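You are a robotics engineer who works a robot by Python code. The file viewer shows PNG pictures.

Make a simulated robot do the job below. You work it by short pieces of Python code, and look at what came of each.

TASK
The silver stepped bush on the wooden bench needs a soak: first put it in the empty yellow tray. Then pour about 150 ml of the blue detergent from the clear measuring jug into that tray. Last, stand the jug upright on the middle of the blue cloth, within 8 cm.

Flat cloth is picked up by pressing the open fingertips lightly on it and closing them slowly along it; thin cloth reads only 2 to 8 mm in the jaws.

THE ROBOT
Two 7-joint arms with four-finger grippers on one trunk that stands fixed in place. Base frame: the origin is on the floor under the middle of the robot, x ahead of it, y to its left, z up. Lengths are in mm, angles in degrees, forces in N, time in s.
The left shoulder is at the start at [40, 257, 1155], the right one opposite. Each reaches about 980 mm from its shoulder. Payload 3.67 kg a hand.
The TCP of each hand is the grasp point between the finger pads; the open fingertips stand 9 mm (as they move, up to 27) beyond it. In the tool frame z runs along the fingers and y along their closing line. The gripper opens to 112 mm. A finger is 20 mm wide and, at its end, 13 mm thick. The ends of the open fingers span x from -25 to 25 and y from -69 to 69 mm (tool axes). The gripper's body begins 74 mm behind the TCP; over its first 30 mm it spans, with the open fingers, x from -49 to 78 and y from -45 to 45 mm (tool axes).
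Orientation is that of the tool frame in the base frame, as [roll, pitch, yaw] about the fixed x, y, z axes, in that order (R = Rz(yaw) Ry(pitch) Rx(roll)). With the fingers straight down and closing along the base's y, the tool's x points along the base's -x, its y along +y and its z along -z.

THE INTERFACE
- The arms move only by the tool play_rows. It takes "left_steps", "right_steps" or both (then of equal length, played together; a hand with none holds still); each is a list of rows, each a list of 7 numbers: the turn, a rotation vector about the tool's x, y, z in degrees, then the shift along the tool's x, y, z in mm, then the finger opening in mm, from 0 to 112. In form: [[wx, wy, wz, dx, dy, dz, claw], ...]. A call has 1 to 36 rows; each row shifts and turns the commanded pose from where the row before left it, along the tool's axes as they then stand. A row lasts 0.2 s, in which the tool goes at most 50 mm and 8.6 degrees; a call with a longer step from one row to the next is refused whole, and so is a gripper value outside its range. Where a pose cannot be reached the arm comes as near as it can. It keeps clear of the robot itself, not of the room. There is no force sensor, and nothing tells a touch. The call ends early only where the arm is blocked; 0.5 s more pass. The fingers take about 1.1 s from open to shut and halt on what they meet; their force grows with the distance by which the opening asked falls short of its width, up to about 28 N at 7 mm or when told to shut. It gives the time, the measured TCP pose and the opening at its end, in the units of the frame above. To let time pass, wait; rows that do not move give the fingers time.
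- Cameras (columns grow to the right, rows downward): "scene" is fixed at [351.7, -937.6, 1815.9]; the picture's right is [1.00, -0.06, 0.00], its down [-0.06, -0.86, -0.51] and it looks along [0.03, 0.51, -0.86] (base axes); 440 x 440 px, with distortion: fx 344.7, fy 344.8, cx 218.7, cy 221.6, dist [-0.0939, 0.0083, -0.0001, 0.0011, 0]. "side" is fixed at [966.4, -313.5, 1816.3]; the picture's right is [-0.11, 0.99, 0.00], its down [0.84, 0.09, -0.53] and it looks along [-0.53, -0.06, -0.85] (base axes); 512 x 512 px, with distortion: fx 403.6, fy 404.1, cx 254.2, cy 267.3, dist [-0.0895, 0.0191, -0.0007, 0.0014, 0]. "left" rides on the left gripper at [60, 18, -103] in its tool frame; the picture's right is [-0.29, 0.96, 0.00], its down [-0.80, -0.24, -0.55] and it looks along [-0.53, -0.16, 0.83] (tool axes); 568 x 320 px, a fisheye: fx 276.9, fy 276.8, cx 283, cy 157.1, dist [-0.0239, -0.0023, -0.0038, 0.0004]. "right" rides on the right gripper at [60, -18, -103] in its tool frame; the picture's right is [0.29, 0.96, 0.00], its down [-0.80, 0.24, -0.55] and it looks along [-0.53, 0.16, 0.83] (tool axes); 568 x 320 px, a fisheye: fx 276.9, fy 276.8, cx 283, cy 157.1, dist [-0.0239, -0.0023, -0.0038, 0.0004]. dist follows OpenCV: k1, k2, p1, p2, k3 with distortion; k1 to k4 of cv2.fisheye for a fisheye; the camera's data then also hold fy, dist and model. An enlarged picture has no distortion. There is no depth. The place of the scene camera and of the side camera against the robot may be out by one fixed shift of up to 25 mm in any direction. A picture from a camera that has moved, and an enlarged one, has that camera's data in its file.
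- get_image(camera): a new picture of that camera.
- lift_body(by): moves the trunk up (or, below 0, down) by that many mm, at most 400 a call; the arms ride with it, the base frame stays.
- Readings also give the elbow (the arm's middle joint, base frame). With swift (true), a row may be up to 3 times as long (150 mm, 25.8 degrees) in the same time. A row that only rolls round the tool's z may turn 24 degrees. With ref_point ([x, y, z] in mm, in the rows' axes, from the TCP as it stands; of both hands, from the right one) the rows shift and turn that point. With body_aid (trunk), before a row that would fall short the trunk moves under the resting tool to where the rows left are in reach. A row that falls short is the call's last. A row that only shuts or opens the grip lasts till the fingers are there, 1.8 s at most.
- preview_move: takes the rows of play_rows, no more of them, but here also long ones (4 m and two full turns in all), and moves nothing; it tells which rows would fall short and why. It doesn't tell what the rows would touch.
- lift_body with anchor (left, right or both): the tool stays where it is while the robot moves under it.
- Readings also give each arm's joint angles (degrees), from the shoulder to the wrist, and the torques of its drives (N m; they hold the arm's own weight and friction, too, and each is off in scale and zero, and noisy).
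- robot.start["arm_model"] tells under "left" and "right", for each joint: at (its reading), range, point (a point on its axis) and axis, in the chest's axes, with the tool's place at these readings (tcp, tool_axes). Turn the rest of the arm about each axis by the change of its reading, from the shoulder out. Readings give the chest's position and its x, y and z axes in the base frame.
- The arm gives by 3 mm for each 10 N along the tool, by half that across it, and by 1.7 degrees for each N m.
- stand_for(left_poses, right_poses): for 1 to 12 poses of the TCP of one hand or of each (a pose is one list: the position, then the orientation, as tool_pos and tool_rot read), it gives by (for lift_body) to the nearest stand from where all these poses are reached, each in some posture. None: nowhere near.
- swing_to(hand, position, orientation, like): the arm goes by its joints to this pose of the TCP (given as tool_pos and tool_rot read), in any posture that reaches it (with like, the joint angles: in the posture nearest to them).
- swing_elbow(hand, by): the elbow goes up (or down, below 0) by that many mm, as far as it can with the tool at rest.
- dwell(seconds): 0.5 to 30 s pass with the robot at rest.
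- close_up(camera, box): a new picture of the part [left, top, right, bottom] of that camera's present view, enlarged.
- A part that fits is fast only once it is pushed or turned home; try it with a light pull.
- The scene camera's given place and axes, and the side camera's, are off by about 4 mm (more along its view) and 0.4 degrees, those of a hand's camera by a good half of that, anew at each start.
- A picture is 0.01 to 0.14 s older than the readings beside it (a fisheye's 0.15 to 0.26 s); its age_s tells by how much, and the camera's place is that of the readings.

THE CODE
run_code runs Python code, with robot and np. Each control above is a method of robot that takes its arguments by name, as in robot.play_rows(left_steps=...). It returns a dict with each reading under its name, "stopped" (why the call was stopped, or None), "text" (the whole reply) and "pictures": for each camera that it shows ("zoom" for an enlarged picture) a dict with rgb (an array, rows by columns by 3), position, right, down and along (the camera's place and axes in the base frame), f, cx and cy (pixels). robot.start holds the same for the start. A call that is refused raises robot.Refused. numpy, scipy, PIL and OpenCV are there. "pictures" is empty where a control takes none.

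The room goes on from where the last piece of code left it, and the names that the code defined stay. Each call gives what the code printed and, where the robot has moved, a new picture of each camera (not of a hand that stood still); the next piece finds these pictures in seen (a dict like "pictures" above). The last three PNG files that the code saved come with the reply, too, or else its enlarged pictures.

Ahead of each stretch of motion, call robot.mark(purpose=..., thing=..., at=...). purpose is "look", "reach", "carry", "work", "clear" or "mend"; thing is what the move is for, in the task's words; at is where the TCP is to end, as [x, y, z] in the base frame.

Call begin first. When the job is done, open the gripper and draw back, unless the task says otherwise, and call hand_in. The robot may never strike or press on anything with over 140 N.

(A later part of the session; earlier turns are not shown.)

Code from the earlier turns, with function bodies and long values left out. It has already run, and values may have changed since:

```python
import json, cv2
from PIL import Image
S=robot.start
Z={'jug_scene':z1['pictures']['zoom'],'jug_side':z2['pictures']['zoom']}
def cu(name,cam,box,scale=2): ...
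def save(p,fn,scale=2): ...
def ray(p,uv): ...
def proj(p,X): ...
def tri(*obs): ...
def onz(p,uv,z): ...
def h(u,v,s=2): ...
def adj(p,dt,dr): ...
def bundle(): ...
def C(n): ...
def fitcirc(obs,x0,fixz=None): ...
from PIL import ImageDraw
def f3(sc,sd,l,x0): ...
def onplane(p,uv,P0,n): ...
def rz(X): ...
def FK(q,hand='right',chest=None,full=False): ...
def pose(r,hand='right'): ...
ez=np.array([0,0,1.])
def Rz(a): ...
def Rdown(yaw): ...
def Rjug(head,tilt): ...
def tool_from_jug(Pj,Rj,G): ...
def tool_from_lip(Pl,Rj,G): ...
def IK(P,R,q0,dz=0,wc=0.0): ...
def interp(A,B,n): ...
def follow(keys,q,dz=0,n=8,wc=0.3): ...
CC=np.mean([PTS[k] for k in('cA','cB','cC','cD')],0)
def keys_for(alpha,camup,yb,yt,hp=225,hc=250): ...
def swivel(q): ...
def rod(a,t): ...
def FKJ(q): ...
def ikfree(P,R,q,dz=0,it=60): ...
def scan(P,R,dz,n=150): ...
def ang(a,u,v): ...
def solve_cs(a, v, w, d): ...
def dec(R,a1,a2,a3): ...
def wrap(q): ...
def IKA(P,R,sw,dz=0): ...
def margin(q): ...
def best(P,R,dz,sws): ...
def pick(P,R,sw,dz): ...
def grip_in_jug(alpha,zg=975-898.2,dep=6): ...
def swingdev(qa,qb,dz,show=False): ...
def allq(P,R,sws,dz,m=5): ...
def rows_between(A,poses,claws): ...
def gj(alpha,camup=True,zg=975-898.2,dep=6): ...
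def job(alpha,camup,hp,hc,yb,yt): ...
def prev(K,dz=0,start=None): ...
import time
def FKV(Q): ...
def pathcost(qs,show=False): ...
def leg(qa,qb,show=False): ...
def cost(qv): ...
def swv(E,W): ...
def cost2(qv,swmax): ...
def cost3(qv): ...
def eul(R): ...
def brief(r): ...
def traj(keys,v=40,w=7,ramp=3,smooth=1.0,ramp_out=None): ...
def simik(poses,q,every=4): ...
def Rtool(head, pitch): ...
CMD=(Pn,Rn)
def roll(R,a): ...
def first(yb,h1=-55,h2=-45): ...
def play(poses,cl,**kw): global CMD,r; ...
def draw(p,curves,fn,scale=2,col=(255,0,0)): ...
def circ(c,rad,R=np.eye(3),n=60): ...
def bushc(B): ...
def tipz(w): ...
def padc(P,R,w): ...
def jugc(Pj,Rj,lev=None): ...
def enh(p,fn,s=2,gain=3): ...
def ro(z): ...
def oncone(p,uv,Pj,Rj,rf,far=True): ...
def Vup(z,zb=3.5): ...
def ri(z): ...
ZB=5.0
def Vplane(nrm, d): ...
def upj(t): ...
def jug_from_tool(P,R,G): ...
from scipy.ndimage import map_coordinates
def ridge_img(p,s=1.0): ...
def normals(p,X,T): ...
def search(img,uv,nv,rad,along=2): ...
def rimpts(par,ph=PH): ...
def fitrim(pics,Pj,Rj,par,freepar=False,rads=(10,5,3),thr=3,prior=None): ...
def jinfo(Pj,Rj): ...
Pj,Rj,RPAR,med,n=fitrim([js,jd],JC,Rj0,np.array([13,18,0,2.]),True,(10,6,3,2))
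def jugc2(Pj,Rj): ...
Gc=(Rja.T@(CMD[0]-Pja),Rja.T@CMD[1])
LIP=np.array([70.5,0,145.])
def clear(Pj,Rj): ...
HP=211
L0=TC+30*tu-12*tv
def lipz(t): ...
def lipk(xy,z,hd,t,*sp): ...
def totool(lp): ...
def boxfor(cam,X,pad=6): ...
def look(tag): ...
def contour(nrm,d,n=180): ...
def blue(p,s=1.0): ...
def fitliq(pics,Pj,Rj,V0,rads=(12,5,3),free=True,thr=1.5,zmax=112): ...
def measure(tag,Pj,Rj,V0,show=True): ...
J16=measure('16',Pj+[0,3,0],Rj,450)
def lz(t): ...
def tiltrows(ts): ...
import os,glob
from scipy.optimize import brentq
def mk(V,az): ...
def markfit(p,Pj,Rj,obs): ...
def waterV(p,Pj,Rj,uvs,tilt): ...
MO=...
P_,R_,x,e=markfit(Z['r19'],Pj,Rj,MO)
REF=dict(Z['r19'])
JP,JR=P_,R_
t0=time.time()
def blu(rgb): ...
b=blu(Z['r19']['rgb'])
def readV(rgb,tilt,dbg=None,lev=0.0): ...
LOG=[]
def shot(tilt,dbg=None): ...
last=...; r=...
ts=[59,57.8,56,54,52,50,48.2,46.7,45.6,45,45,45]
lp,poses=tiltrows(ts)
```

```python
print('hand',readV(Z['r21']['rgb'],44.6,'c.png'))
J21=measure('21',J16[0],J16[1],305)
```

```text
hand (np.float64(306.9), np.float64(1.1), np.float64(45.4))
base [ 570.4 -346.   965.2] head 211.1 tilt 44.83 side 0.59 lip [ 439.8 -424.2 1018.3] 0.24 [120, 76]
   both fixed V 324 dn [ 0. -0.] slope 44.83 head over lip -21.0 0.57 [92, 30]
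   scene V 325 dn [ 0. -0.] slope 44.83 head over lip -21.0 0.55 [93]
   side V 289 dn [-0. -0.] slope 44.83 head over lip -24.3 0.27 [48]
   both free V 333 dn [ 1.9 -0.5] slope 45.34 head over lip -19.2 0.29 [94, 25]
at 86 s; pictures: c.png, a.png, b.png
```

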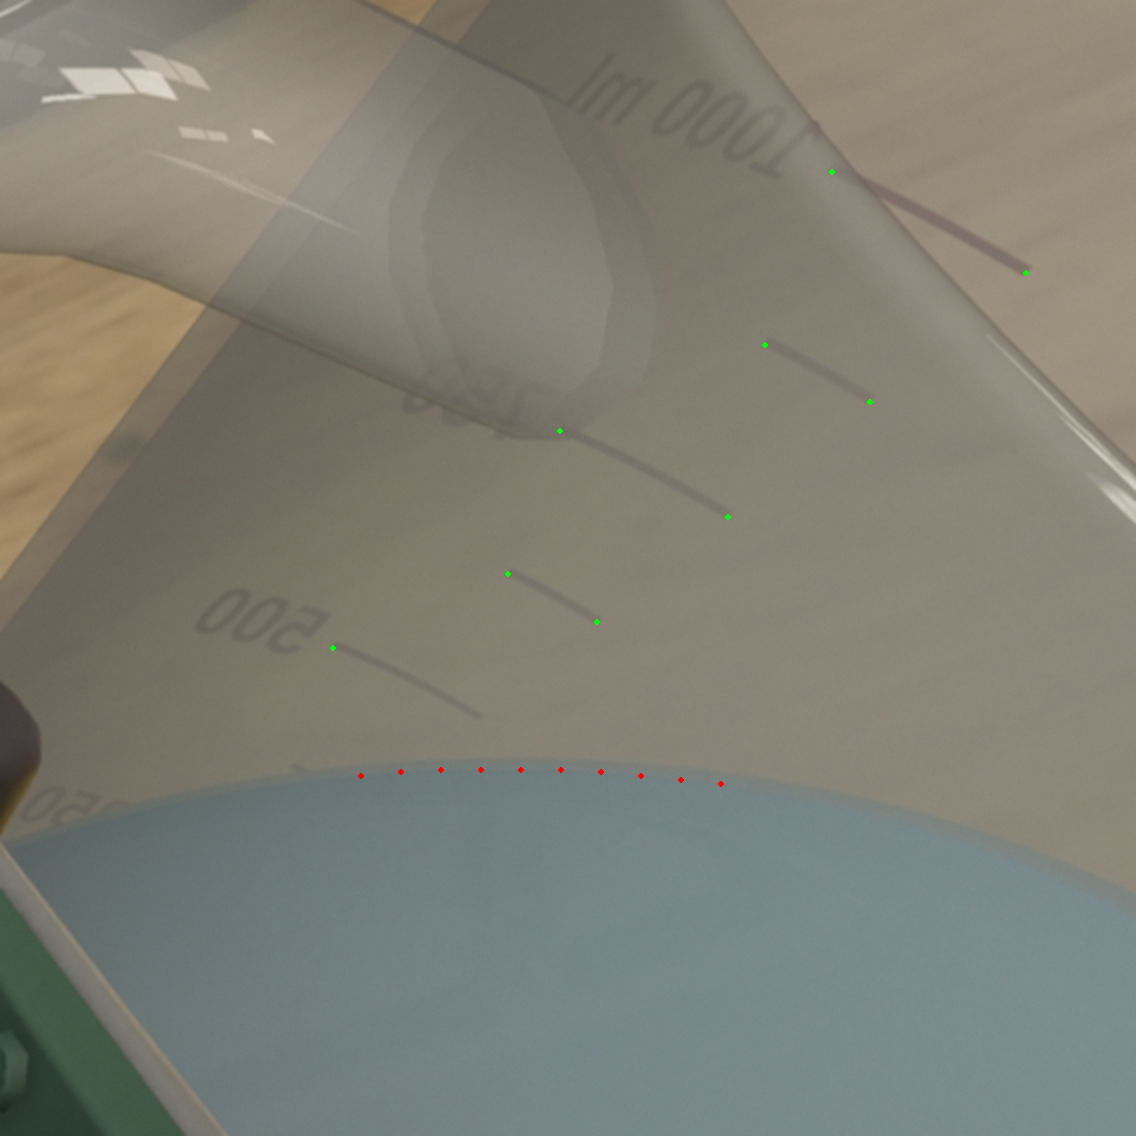

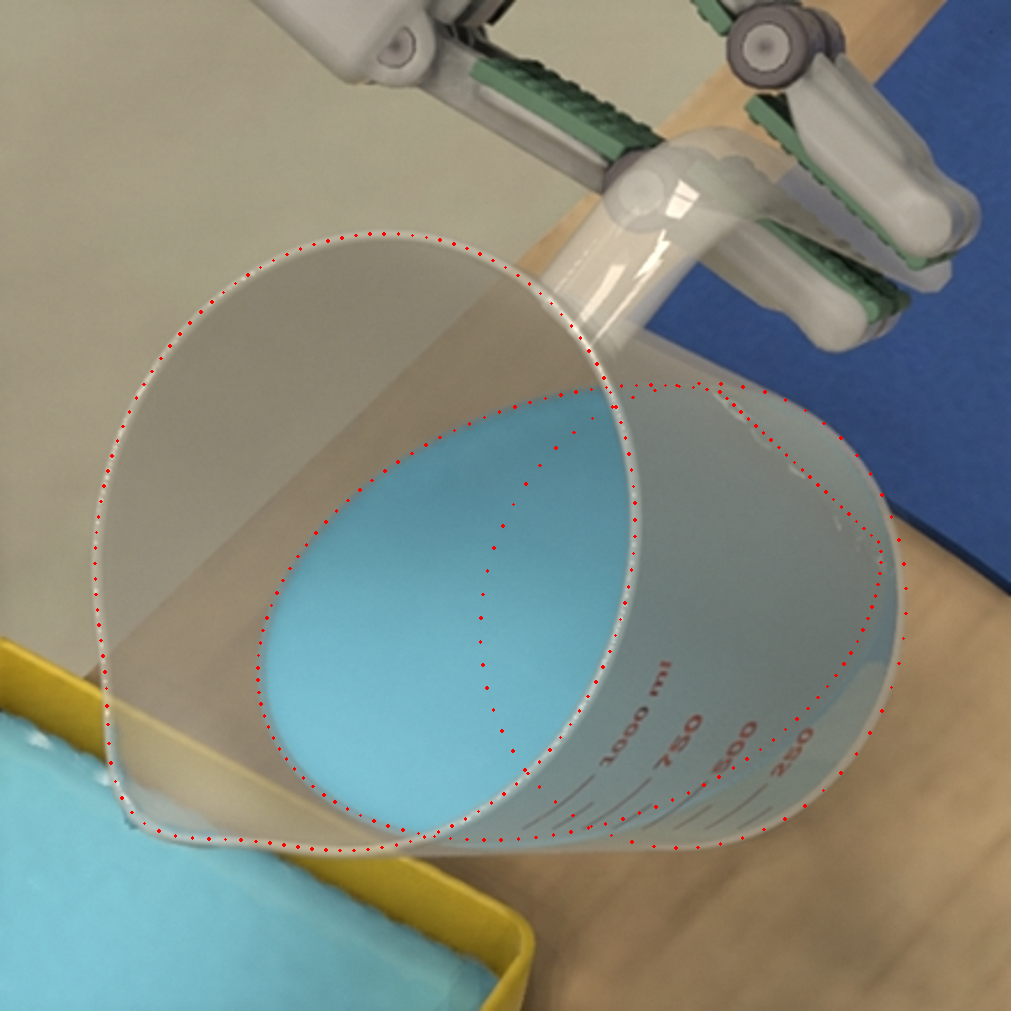

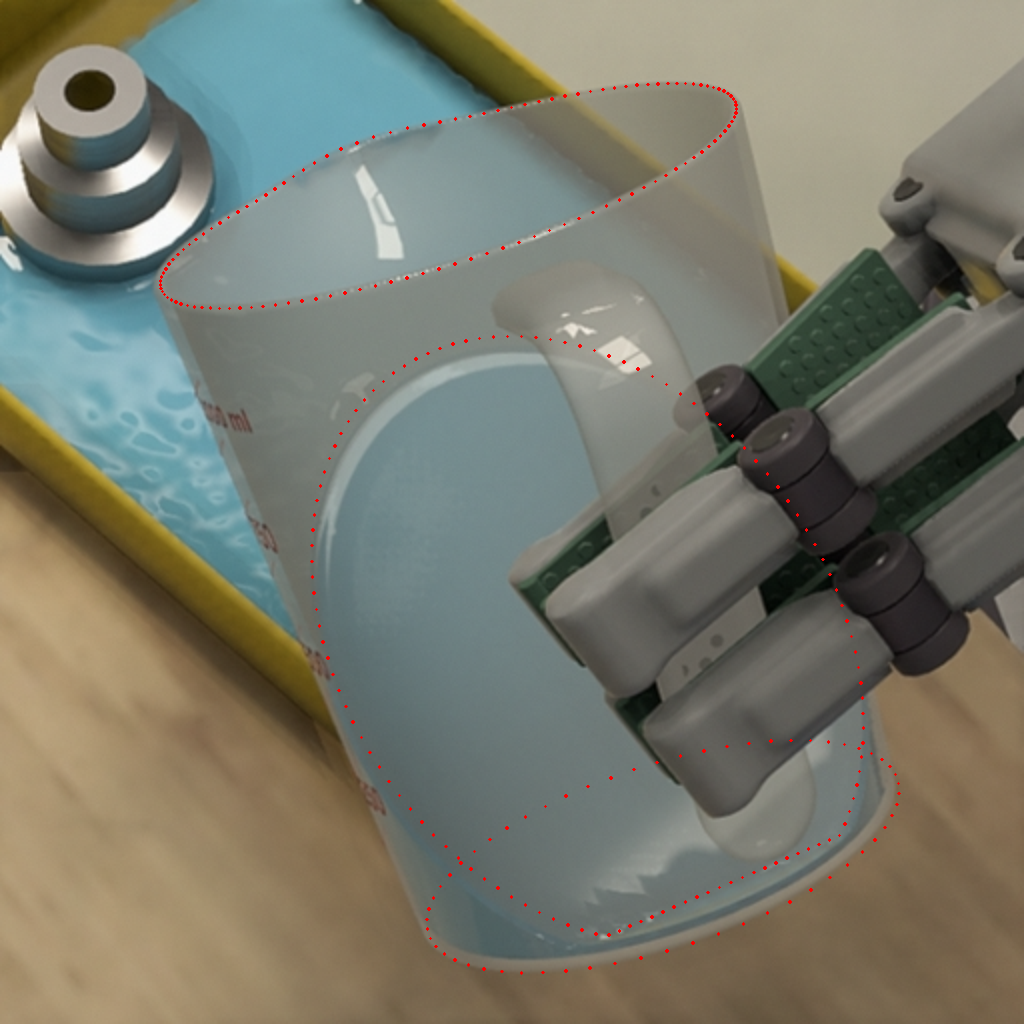

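```python
def prof(p,J,azs,Vs,fn=None):
    Pj,Rj=J[:2];n=Rj.T@ez;ds=np.array([brentq(lambda d:Vplane(n,d)-V,-60,160) for V in Vs]);b=blue(p,0.6);out=[]
    for az in azs:
        row=[]
        for d in ds:
            Xj,a,low=contour(n,d,360);i=int(az)+180;uv=proj(p,Pj+Xj[np.arange(i-3,i+4)%360]@Rj.T);row.append(map_coordinates(b,[uv[:,1],uv[:,0]],order=1).mean())
        out.append(row)
    return np.array(out)
Pj,Rj=look('22');J22=fitrim([C('s22'),C('d22')],J21[0],J21[1],RPAR,rads=(6,4,3));print(jinfo(*J22[:2]))
np.set_printoptions(linewidth=220)
for cam,azs in (('s',(-60,-30,0,20)),('d',(0,20,40,60))):
    for tag,J,Vs in (('16',J16,np.arange(410,486,5)),('22',J22,np.arange(265,341,5))):
        print(cam,tag,'V',Vs);print(np.round(prof(C(cam+tag),J,azs,Vs)).astype(int))
enh(Z['d16'],'a.png',2,2);enh(Z['d22'],'b.png',2,2)
print([f for f in sorted(os.listdir('pics')) if f.endswith('right.png')])
```

```text
base [ 570.5 -346.1  965.2] head 211.1 tilt 44.84 side 0.66 lip [ 439.8 -424.3 1018.3]
s 16 V [410 415 420 425 430 435 440 445 450 455 460 465 470 475 480 485]
[[ 75  74  74  73  71  66  58  45  27   8  -8 -20 -26 -29 -29 -29]
 [ 85  85  84  83  80  74  63  43  19  -4 -22 -32 -35 -36 -36 -36]
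 [ 86  85  84  82  79  74  65  52  36  18   2 -12 -22 -28 -32 -34]
 [ 77  75  72  67  62  55  48  39  30  20  11   1  -9 -17 -24 -31]]
s 22 V [265 270 275 280 285 290 295 300 305 310 315 320 325 330 335 340]
[[ 71  70  70  70  69  68  64  59  51  42  31  19   5  -9 -21 -29]
 [ 83  83  83  82  82  81  79  76  69  59  49  39  27  12  -5 -20]
 [ 85  85  85  85  84  84  83  81  77  71  64  55  47  39  31  22]
 [ 84  84  83  82  82  81  79  77  74  71  68  63  58  54  48  43]]
d 16 V [410 415 420 425 430 435 440 445 450 455 460 465 470 475 480 485]
[[ 27  27  26  23  18  14  14  12  -3 -22 -30 -29 -30 -37 -46 -51]
 [ 27  27  25  21  16  14  16  15   3 -15 -28 -31 -31 -31 -31 -30]
 [ 27  26  25  23  23  24  24  21  14   1 -13 -22 -27 -29 -29 -29]
 [ 22  22  22  22  21  21  20  19  16  13   8   2  -4 -10 -16 -20]]
d 22 V [265 270 275 280 285 290 295 300 305 310 315 320 325 330 335 340]
[[25 25 25 25 23 17 12 10  9  7  5  5  3  1  0  0]
 [27 27 26 26 23 17 12 11  9  7  5  3  3  1 -2 -2]
 [26 25 24 22 19 15 12 11 10  9  7  5  4  4  3  1]
 [18 19 19 19 19 19 19 18 18 17 16 15 12 10  7  5]]
['000_right.png', '001_right.png', '022_right.png', '027_right.png', '030_right.png', '031_right.png', '037_right.png', '039_right.png', '042_right.png', '045_right.png', '047_right.png', '053_right.png', '054_right.png', '060_right.png', '065_right.png', '071_right.png', '075_right.png', '079_right.png', '089_right.png', '094_right.png', '096_right.png', '098_right.png', '102_right.png', '107_right.png', '118_right.png', '131_right.png']
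at 86 s; pictures: a.png, b.png
```

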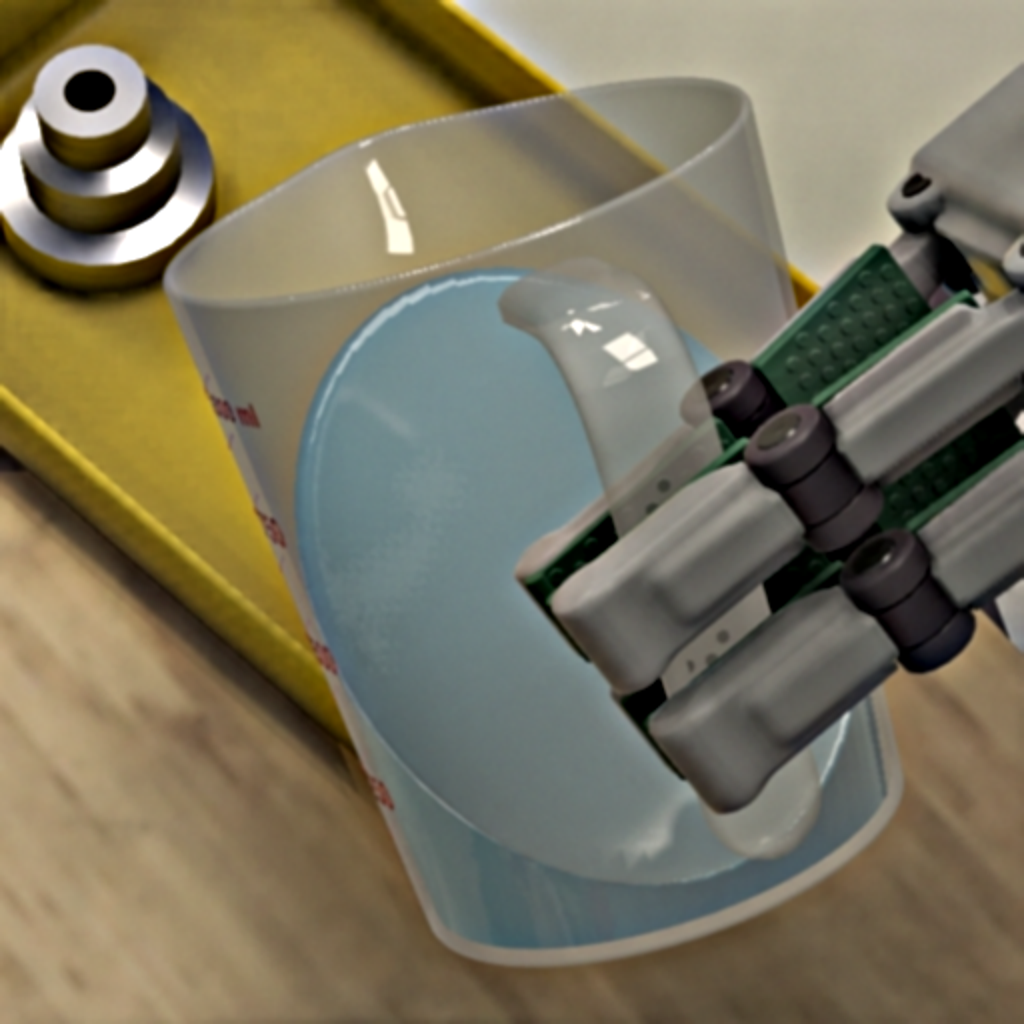

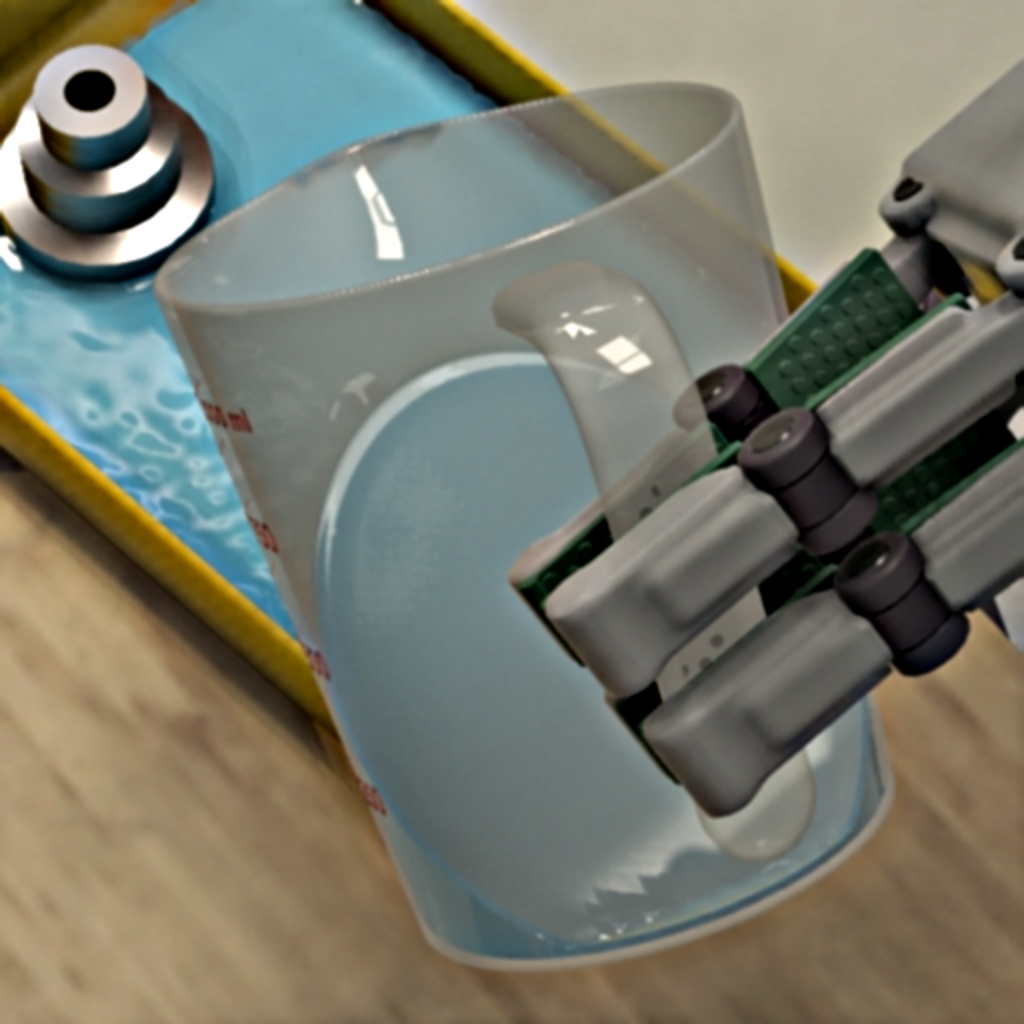

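```python
ims={k:np.array(Image.open('pics/%s_right.png'%k).convert('RGB')) for k in ('102','131')}
fp=dict(S['pictures']['right']);fp.update({k:REF[k] for k in('position','right','down','along')})
n=upj(45.2)
for k,Vs in (('102',np.arange(410,496,5)),('131',np.arange(270,356,5))):
    p=dict(fp);p['rgb']=ims[k];b=blue(p,0.3);print(k,Vs)
    for az in (85,70,55,40,10):
        row=[]
        for V in Vs:
            d=brentq(lambda d:Vplane(n,d)-V,-60,160);Xj,a,low=contour(n,d,360);i=az+180;uv=proj(p,JP+Xj[np.arange(i-5,i+6)%360]@JR.T);row.append(map_coordinates(b,[uv[:,1],uv[:,0]],order=1).mean())
        row=np.array(row);mid_=(row[0]+row[-1])/2;print(az,np.round(row).astype(int),'half at %.0f'%np.interp(-mid_,-row,Vs))
save(np.vstack([ims['102'][80:280,360:568],ims['131'][80:280,360:568]]),'a.png',3)
```

```text
102 [410 415 420 425 430 435 440 445 450 455 460 465 470 475 480 485 490 495]
85 [ 13  13  11   9   7   4   1  -3  -6 -10 -13 -16 -18 -19 -21 -21 -22 -22] half at 447
70 [ 18  17  15  13  10   6   2  -3  -8 -12 -16 -18 -19 -20 -21 -21 -21 -21] half at 443
55 [ 20  20  18  15  12   7   1  -5 -10 -14 -17 -19 -20 -20 -20 -20 -20 -20] half at 441
40 [ 21  21  20  17  14   8   1  -7 -13 -17 -19 -20 -20 -20 -20 -20 -20 -20] half at 440
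10 [ 22  22  21  19  15  10   2  -7 -16 -24 -30 -34 -37 -39 -39 -39 -38 -37] half at 445
131 [270 275 280 285 290 295 300 305 310 315 320 325 330 335 340 345 350 355]
85 [ 12  12  12  11  11  10   8   6   4   1  -2  -6  -9 -12 -15 -17 -18 -19] half at 322
70 [ 16  16  16  16  15  14  12   9   5   1  -4  -9 -13 -16 -18 -20 -20 -21] half at 318
55 [ 17  17  17  17  16  15  13   9   5   0  -6 -12 -16 -18 -19 -20 -20 -20] half at 316
40 [ 21  21  21  20  20  19  17  13   7   1  -6 -12 -17 -19 -20 -20 -20 -20] half at 315
10 [22 22 22 22 21 20 18 16 11  6  1 -3 -7 -9 -9 -9 -9 -9] half at 315
at 86 s; pictures: a.png
```

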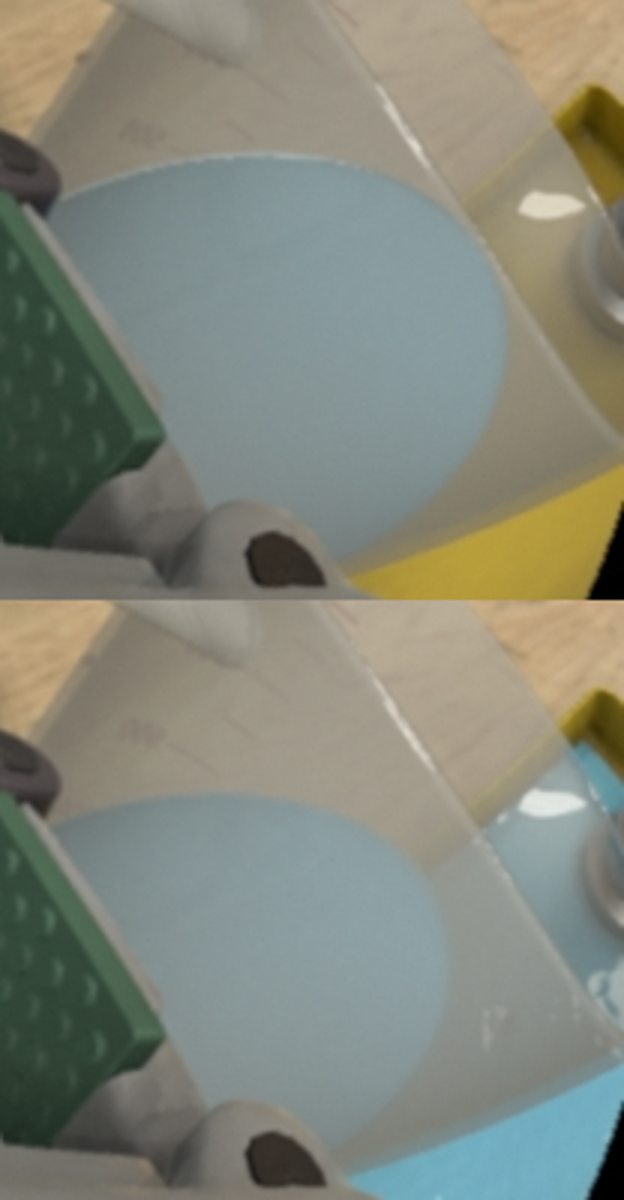

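```python
ts=[45.7,47.2,49.2,51.2,53.2,55.1,56.8,58.2,59.3,60,60.3,60.3,60.3,60.3,60.3,60.3]
lp,poses=tiltrows(ts)
robot.mark(purpose='work',thing='blue detergent',at=poses[-1][0].tolist())
play(poses,[0]*len(poses));LCUR=(*lp[-1],0)
last=999
for i in range(5):
    v=shot(60.1,'a.png')[0]
    if not np.isfinite(v) or v<=297 or last-v<0.7: break
    last=v;r=robot.dwell(seconds=0.5)
ts=[59.7,58.3,56.3,54.2,52.1,50,48.2,46.7,45.6,45,45,45]
lp,poses=tiltrows(ts)
play(poses,[0]*len(poses));LCUR=(*lp[-1],0)
Pj,Rj=look('23');cu('t23','scene',[180,165,290,275]);cu('r23','right',[375,70,485,180])
print('hand',readV(Z['r23']['rgb'],44.6,'a.png'))
save(Z['t23'],'b.png',2);save(Z['s23'],'c.png',2.3)
```

```text
t 89.0 stopped None [556.4, -349.4, 1108.3] [-102.1, -30.1, -126.1] w 9.7 q [ -3.3  24.7 -20.5 122.8 -51.8 -78.1 -52.5] elbow [50.8, -392.8, 1051.5] sw 154 chest [6.4, -0.9, 1374.0] tq [13.89, 5.18, 3.1, 15.32, -1.66, 0.98, 0.01]
err [ 2.6 -0.6 -0.6] [ 0.   0.1 -0.1]
after t 89.0 (np.float64(299.5), np.float64(0.8), np.float64(60.3))
after t 91.0 (np.float64(296.1), np.float64(0.5), np.float64(60.3))
t 95.0 stopped None [575.8, -336.8, 1091.3] [-110.3, -43.9, -121.0] w 9.7 q [  2.8  22.8 -23.9 117.4 -49.2 -83.5 -67. ] elbow [86.6, -379.7, 1050.2] sw 154 chest [6.6, -0.8, 1374.0] tq [16.22, 5.08, 2.88, 15.28, -1.58, 0.83, -0.06]
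err [ 0.9 -0.7  0.7] [0.1 0.1 0. ]
hand (np.float64(300.5), np.float64(1.3), np.float64(45.3))
at 95 s; pictures: scene, side, a.png, b.png, c.png
```

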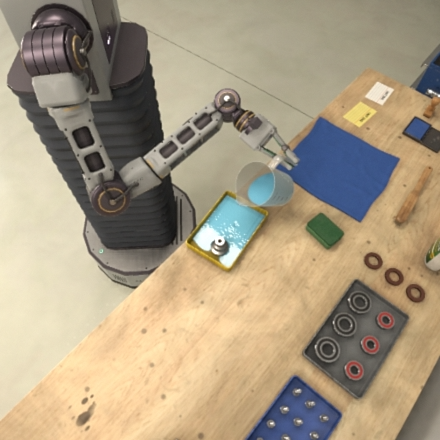

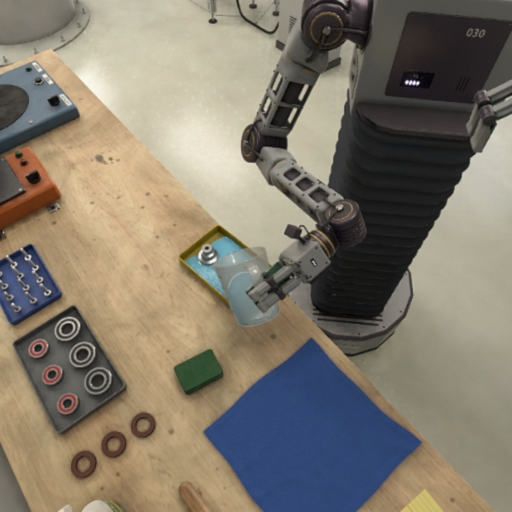

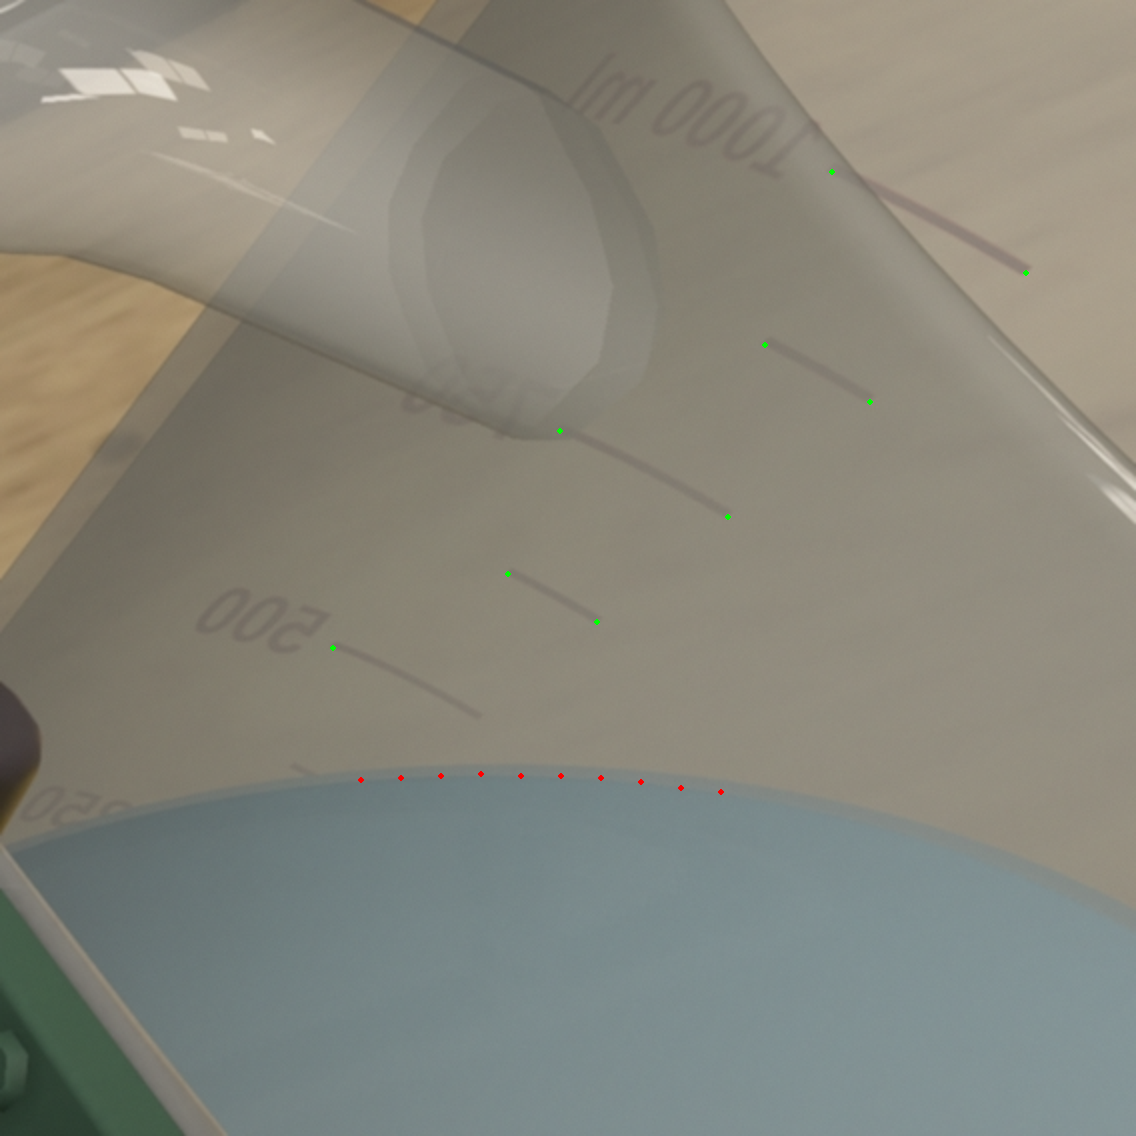

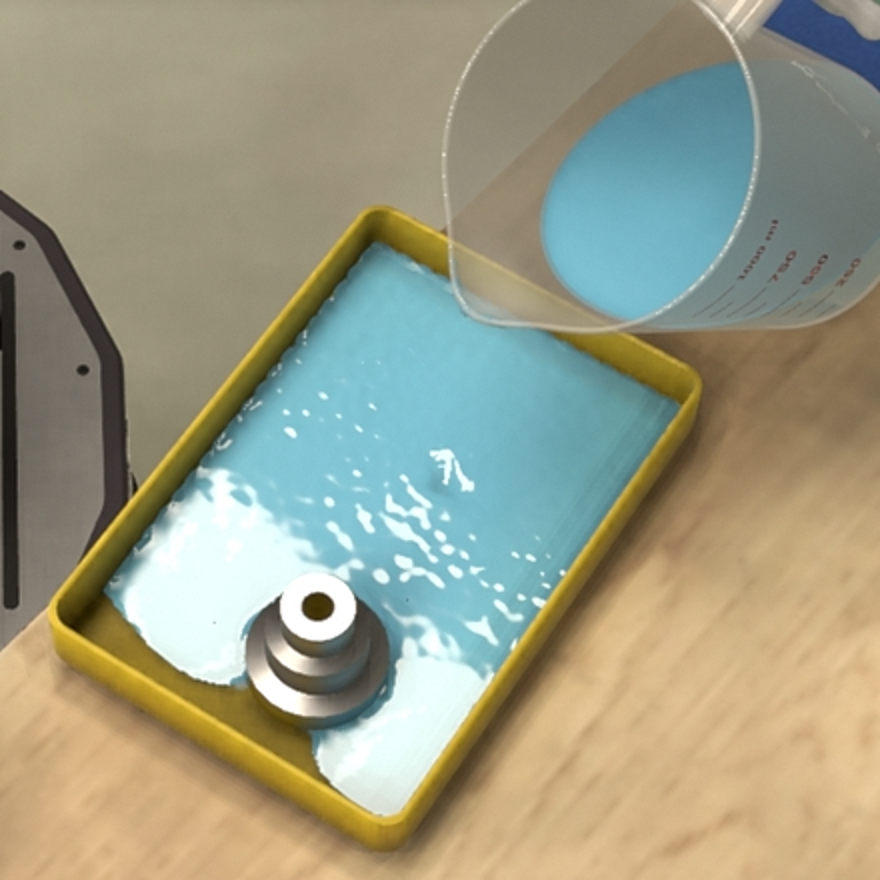

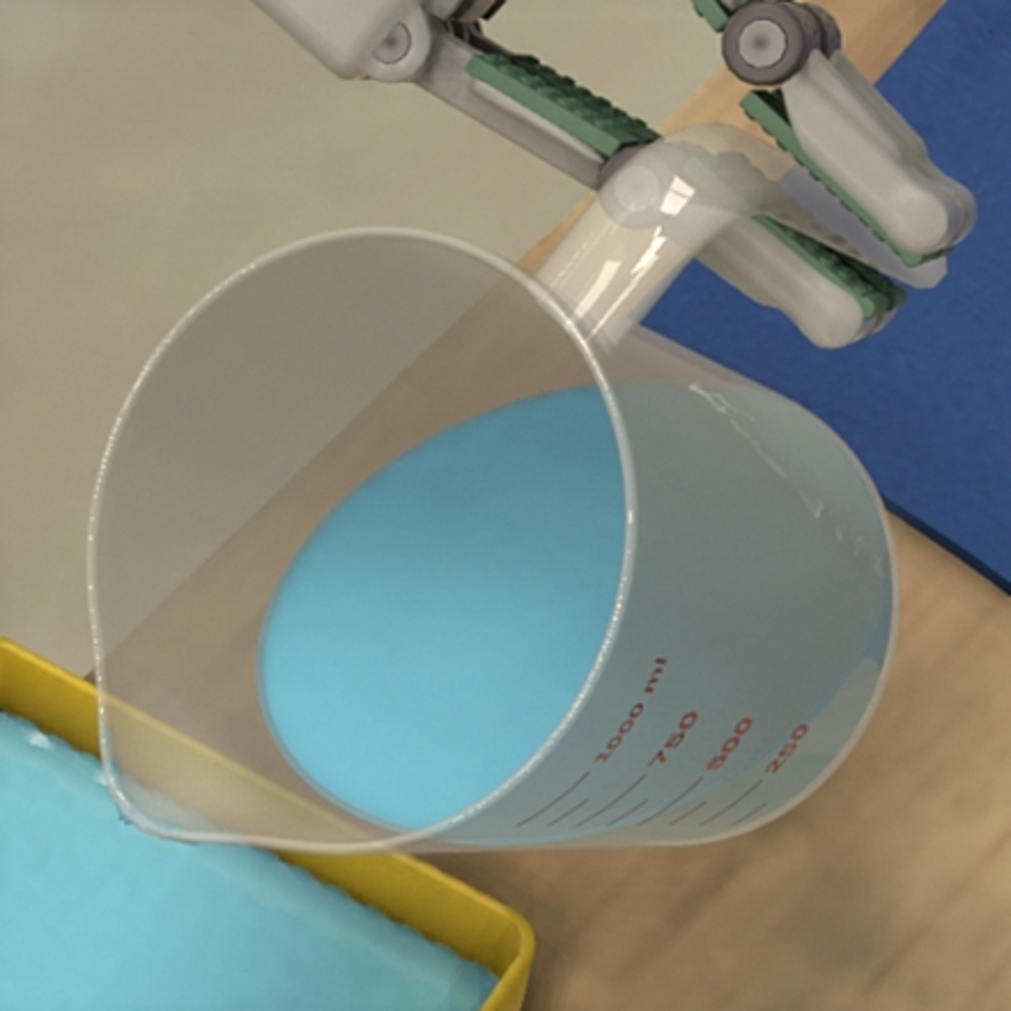

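```python
def basek(xyz,hd,t,*sp):
    Rq=Rjug(hd,t);return (np.array(xyz,float)+Rq@LIP,Rq,0,*sp)
back=np.array([np.cos(np.radians(31)),np.sin(np.radians(31)),0]);HC=260
Cx=CC[:2]-[1,2]
lp,_=traj([LCUR,lipk(L0+45*back,1060,HP+3,27),basek([690,-275,945],240,7),basek([*(Cx-[6,3]),934],HC,1.0),basek([*Cx,911],HC,1.0,10),basek([*Cx,898.6],HC,1.0,3.5)],v=24,w=3.6,ramp=3,ramp_out=2,smooth=1.0)
for Pl,Rq in lp: print(np.round(Pl-Rq@LIP),'%.1f'%np.degrees(np.arccos(Rq[2,2])),np.round(clear(Pl-Rq@LIP,Rq)))
poses=totool(lp);print(len(poses))
pv=robot.preview_move(right_steps=rows_between(CMD,poses,[0]*40))['text'];print(pv)
simik(poses,np.array(r['right_joint angles']),5)
if pv.startswith('every') and min(clear(Pl-Rq@LIP,Rq)[0] for Pl,Rq in lp)>12:
    robot.mark(purpose='carry',thing='clear measuring jug',at=poses[-1][0].tolist())
    play(poses,[0]*len(poses));LCUR=(*lp[-1],0)
    Pj,Rj=look('24');J24=fitrim([C('s24'),C('d24')],Pj,Rj,RPAR,rads=(14,8,4,3));print(jinfo(*J24[:2]),J24[3:])
    draw(C('s24'),jugc2(*J24[:2]),'a.png',2.3);draw(C('d24'),jugc2(*J24[:2]),'b.png',2)
```

```text
[ 570. -347.  966.] 44.4 [21. 97. 33.]
[ 572. -345.  965.] 42.7 [ 23. 103.  33.]
[ 575. -342.  965.] 39.9 [ 27. 112.  34.]
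[ 578. -339.  964.] 36.4 [ 31. 123.  36.]
[ 581. -335.  963.] 33.0 [ 35. 135.  38.]
[ 584. -332.  962.] 29.7 [ 39. 146.  40.]
[ 590. -327.  961.] 26.8 [ 46. 159.  41.]
[ 600. -321.  960.] 24.4 [ 55. 172.  41.]
[ 611. -314.  957.] 22.2 [ 66. 187.  40.]
[ 622. -307.  955.] 20.1 [ 77. 202.  40.]
[ 634. -301.  953.] 17.9 [ 89. 218.  39.]
[ 645. -295.  951.] 15.8 [101. 235.  39.]
[ 656. -289.  949.] 13.6 [113. 251.  39.]
[ 667. -284.  948.] 11.5 [124. 264.  40.]
[ 678. -279.  946.] 9.4 [137. 278.  40.]
[ 691. -273.  945.] 7.7 [150. 292.  40.]
[ 705. -265.  943.] 6.3 [166. 309.  40.]
[ 721. -256.  942.] 5.3 [184. 327.  39.]
[ 737. -246.  940.] 4.4 [203. 346.  38.]
[ 754. -237.  938.] 3.6 [222. 364.  37.]
[ 770. -228.  937.] 2.7 [240. 383.  36.]
[ 785. -220.  934.] 1.9 [257. 400.  35.]
[ 797. -214.  930.] 1.3 [270. 412.  31.]
[ 803. -211.  923.] 1.1 [276. 419.  24.]
[ 806. -210.  916.] 1.0 [279. 422.  17.]
[ 807. -209.  910.] 1.0 [280. 422.  11.]
[ 807. -209.  906.] 1.0 [280. 422.   7.]
[ 807. -209.  902.] 1.0 [279. 422.   3.]
[ 807. -209.  899.] 1.0 [279. 422.   1.]
[ 807. -209.  899.] 1.0 [279. 422.  -0.]
30
every row is in reach
4 [ 607. -310. 1082.] [ 11.  20. -28. 110. -48. -87. -78.] sw 155 err 0.0 [ 132. -360. 1047.]
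9 [ 661. -258. 1063.] [ 19.  17. -34.  99. -45. -83. -90.] sw 153 err 0.0 [ 176. -342. 1058.]
14 [ 716. -207. 1041.] [  25.   16.  -39.   90.  -39.  -73. -100.] sw 149 err 0.0 [ 211. -332. 1072.]
19 [ 775. -149. 1025.] [  33.   13.  -43.   78.  -34.  -60. -107.] sw 146 err 0.0 [ 249. -314. 1092.]
24 [ 815. -116.  998.] [  38.   10.  -46.   65.  -32.  -48. -108.] sw 143 err 0.0 [ 274. -293. 1109.]
29 [ 817. -115.  981.] [  38.    9.  -46.   62.  -34.  -47. -105.] sw 143 err 0.0 [ 274. -287. 1109.]
t 101.6 stopped None [817.9, -111.9, 983.0] [173.5, -70.4, -4.0] w 9.7 q [  38.     9.   -47.2   63.   -34.5  -47.7 -105.6] elbow [270.6, -288.7, 1114.7] sw 143 chest [6.5, -0.6, 1373.7] tq [24.27, -2.26, 3.43, 11.27, -0.57, 0.04, 0.22]
err [1.3 3.1 2.4] [-0.8 -0.1 -0.1]
base [ 809.3 -204.8  901.8] head 260.0 tilt 0.14 side 0.26 lip [ 796.3 -274.5 1046.6] (np.float64(0.23567716505675845), [108, 109])
at 102 s; pictures: scene, right, side, a.png, b.png
```

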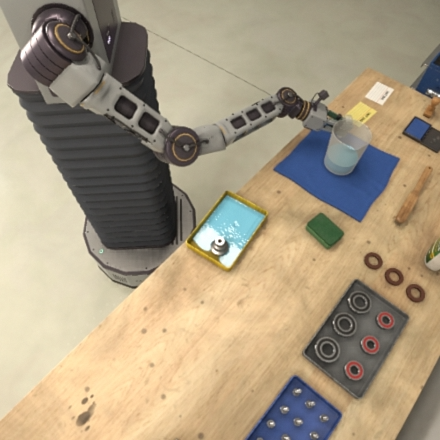

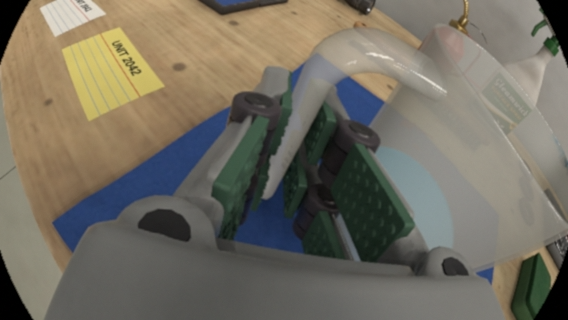

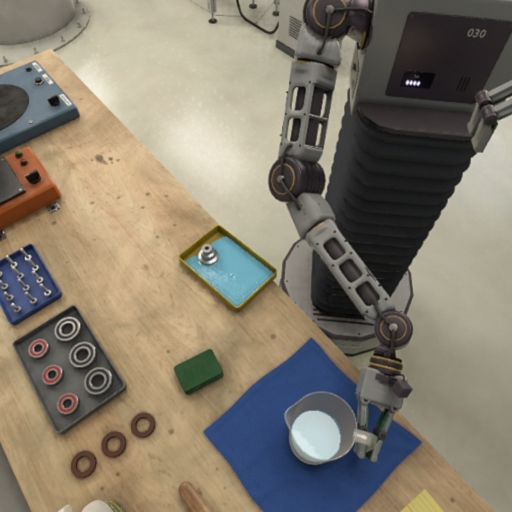

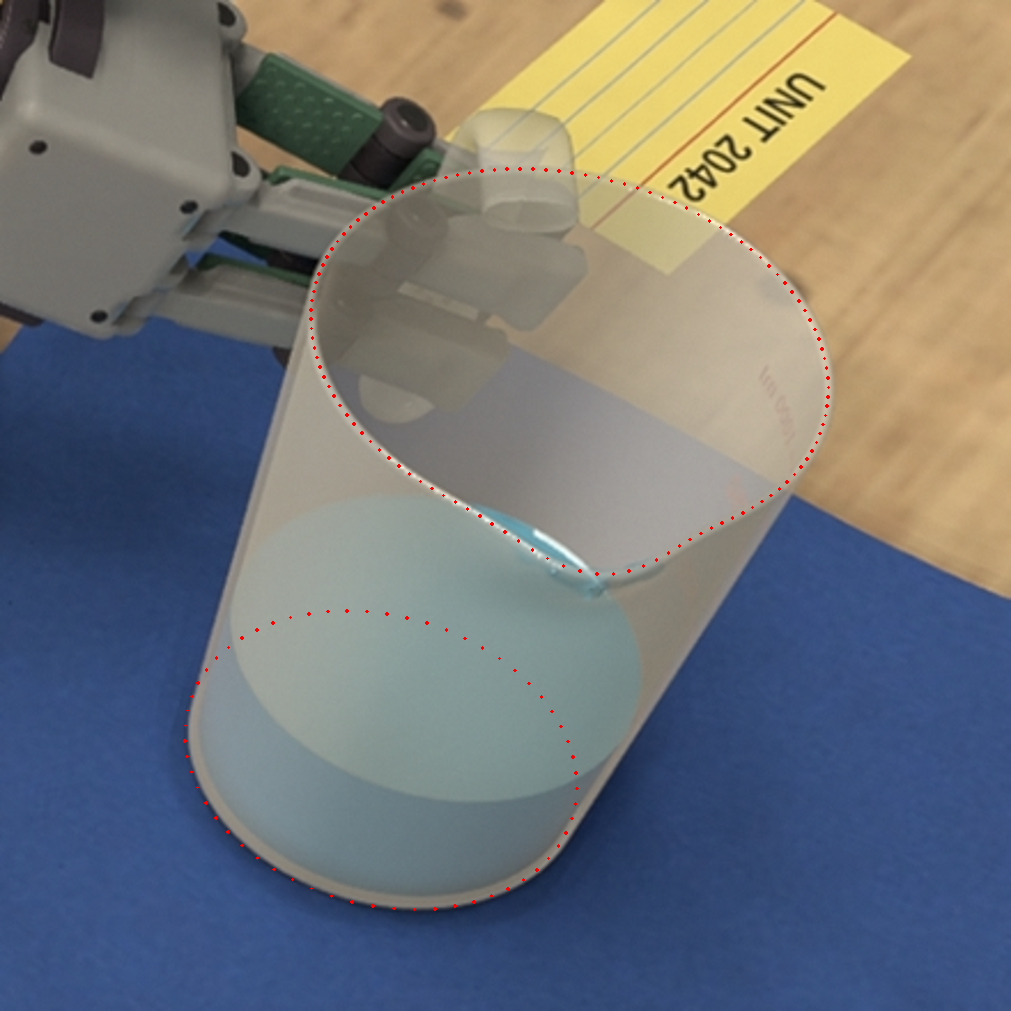

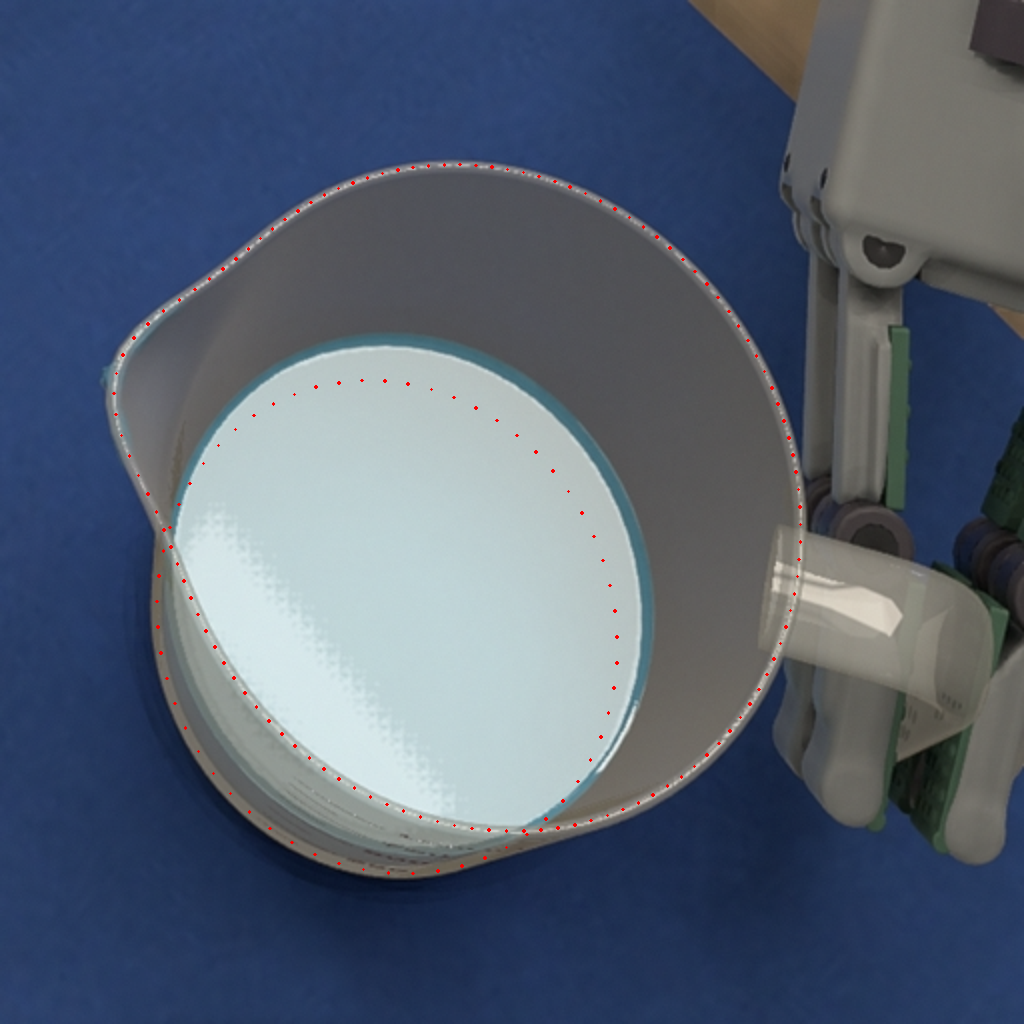

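```python
cu('r24','right',[365,60,485,200]);enh(Z['r24'],'a.png',2,2.5)
s24,d24=C('s24'),C('d24')
liq=[(s24,h(*q,2.3)) for q in [(390,493),(231,620),(300,747),(475,802),(590,770),(641,680),(290,524)]]+[(d24,h(*q)) for q in [(390,332),(250,381),(520,370),(620,490),(654,610),(600,770),(185,478)]]
x,e=fitcirc(liq,[809,-205,945,51]);print('edge',x,e,'base z',J24[0][2])
zl=x[2]-(J24[0][2]-1.0);print('level',zl,'V',Vup(zl,ZB),'start',Vup(960.6-898.2,ZB))
```

```text
edge [ 809.4 -205.7  945.6   50.9] [ 0.9 -0.1  0.8 -0.2  0.   0.  -0.3  0.   0.1  0.2 -1.   0.2 -0.1 -0.5  0. ] base z 901.8268249049622
level 44.76442518774434 V 305.7293195531218 start 452.0218912011431
at 102 s; pictures: a.png
```

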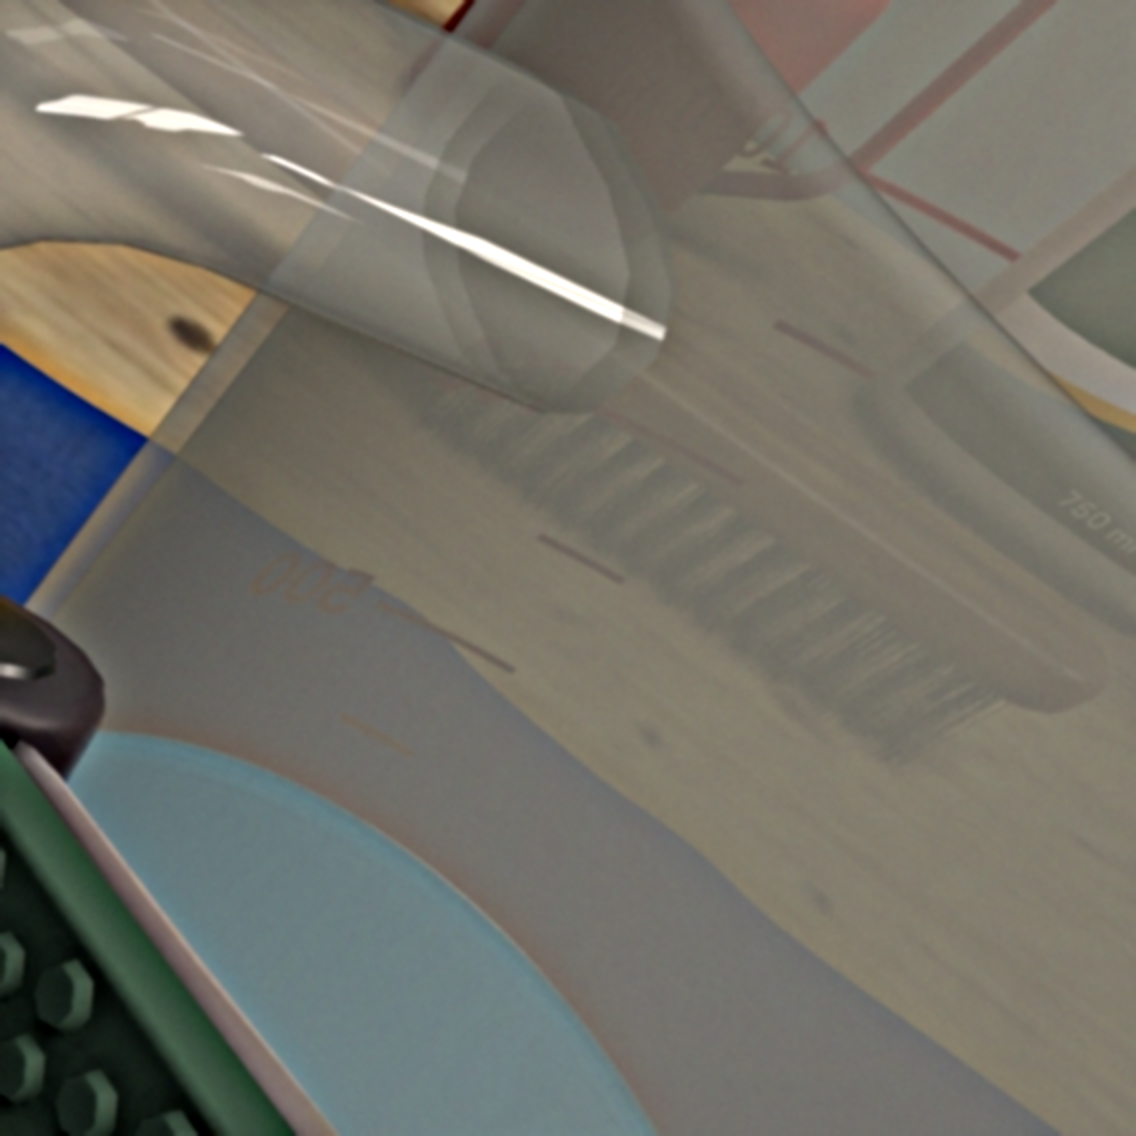

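```python
MO24=[(1000,67.4,h(1018,258)),(875,77.4,h(776,325)),(875,67.4,h(872,377)),(625,77.4,h(540,537)),(625,67.4,h(623,581)),(500,67.4,h(513,670)),(375,77.4,h(342,717)),(375,67.4,h(412,753))]
P5,R5,x,e=markfit(Z['r24'],*jug_from_tool(*CMD,Gc),MO24);print(x,e)
print('upright',waterV(Z['r24'],P5,R5,[h(*q) for q in [(150,735),(270,771),(380,830),(480,908),(570,1005),(640,1108)]],0))
Pc,Rc=CMD;out_=-Rc[:,1]
Pend=Pc-105*Rc[:,2]+[0,0,45]
poses,cl=traj([(Pc+1.0*out_,Rc,30),(Pc-62*Rc[:,2]+1.5*out_,Rc,30,16),(Pend+12*out_,Rc,30)],v=24,ramp=3,ramp_out=2,smooth=0.6)
dist=[-(p[0]-Pc)@Rc[:,2] for p in poses];cl=[30 if d<70 else 70 for d in dist]
print(np.round(dist),cl)
print(robot.preview_move(right_steps=rows_between(CMD,poses,cl))['text'])
robot.mark(purpose='clear',thing='clear measuring jug',at=poses[-1][0].tolist())
play([CMD]+poses,[30]+cl)
```

```text
[-2.8 -0.8  7.7  0.3 -0.7  0.5] 1.2543650163934785
upright ([298, 301, 303, 306, 306, 306], array([-7.,  9., 23., 34., 43., 48.]), 'own slope 1.1')
[  2.  10.  22.  37.  52.  68.  85. 102. 116. 120.] [30, 30, 30, 30, 30, 30, 70, 70, 70, 70]
every row is in reach
t 105.5 stopped None [722.7, -85.2, 1062.1] [176.3, -70.2, -6.5] w 69.9 q [  29.7   15.4  -47.3   92.3  -29.6  -64.7 -115.1] elbow [228.4, -325.3, 1086.7] sw 145 chest [6.4, -1.0, 1373.7] tq [20.87, -2.29, 3.91, 12.86, -0.83, 0.7, 0.09]
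err [ 1.2 -0.1  1.5] [0.2 0.1 0. ]
at 106 s; pictures: scene, right, side
```

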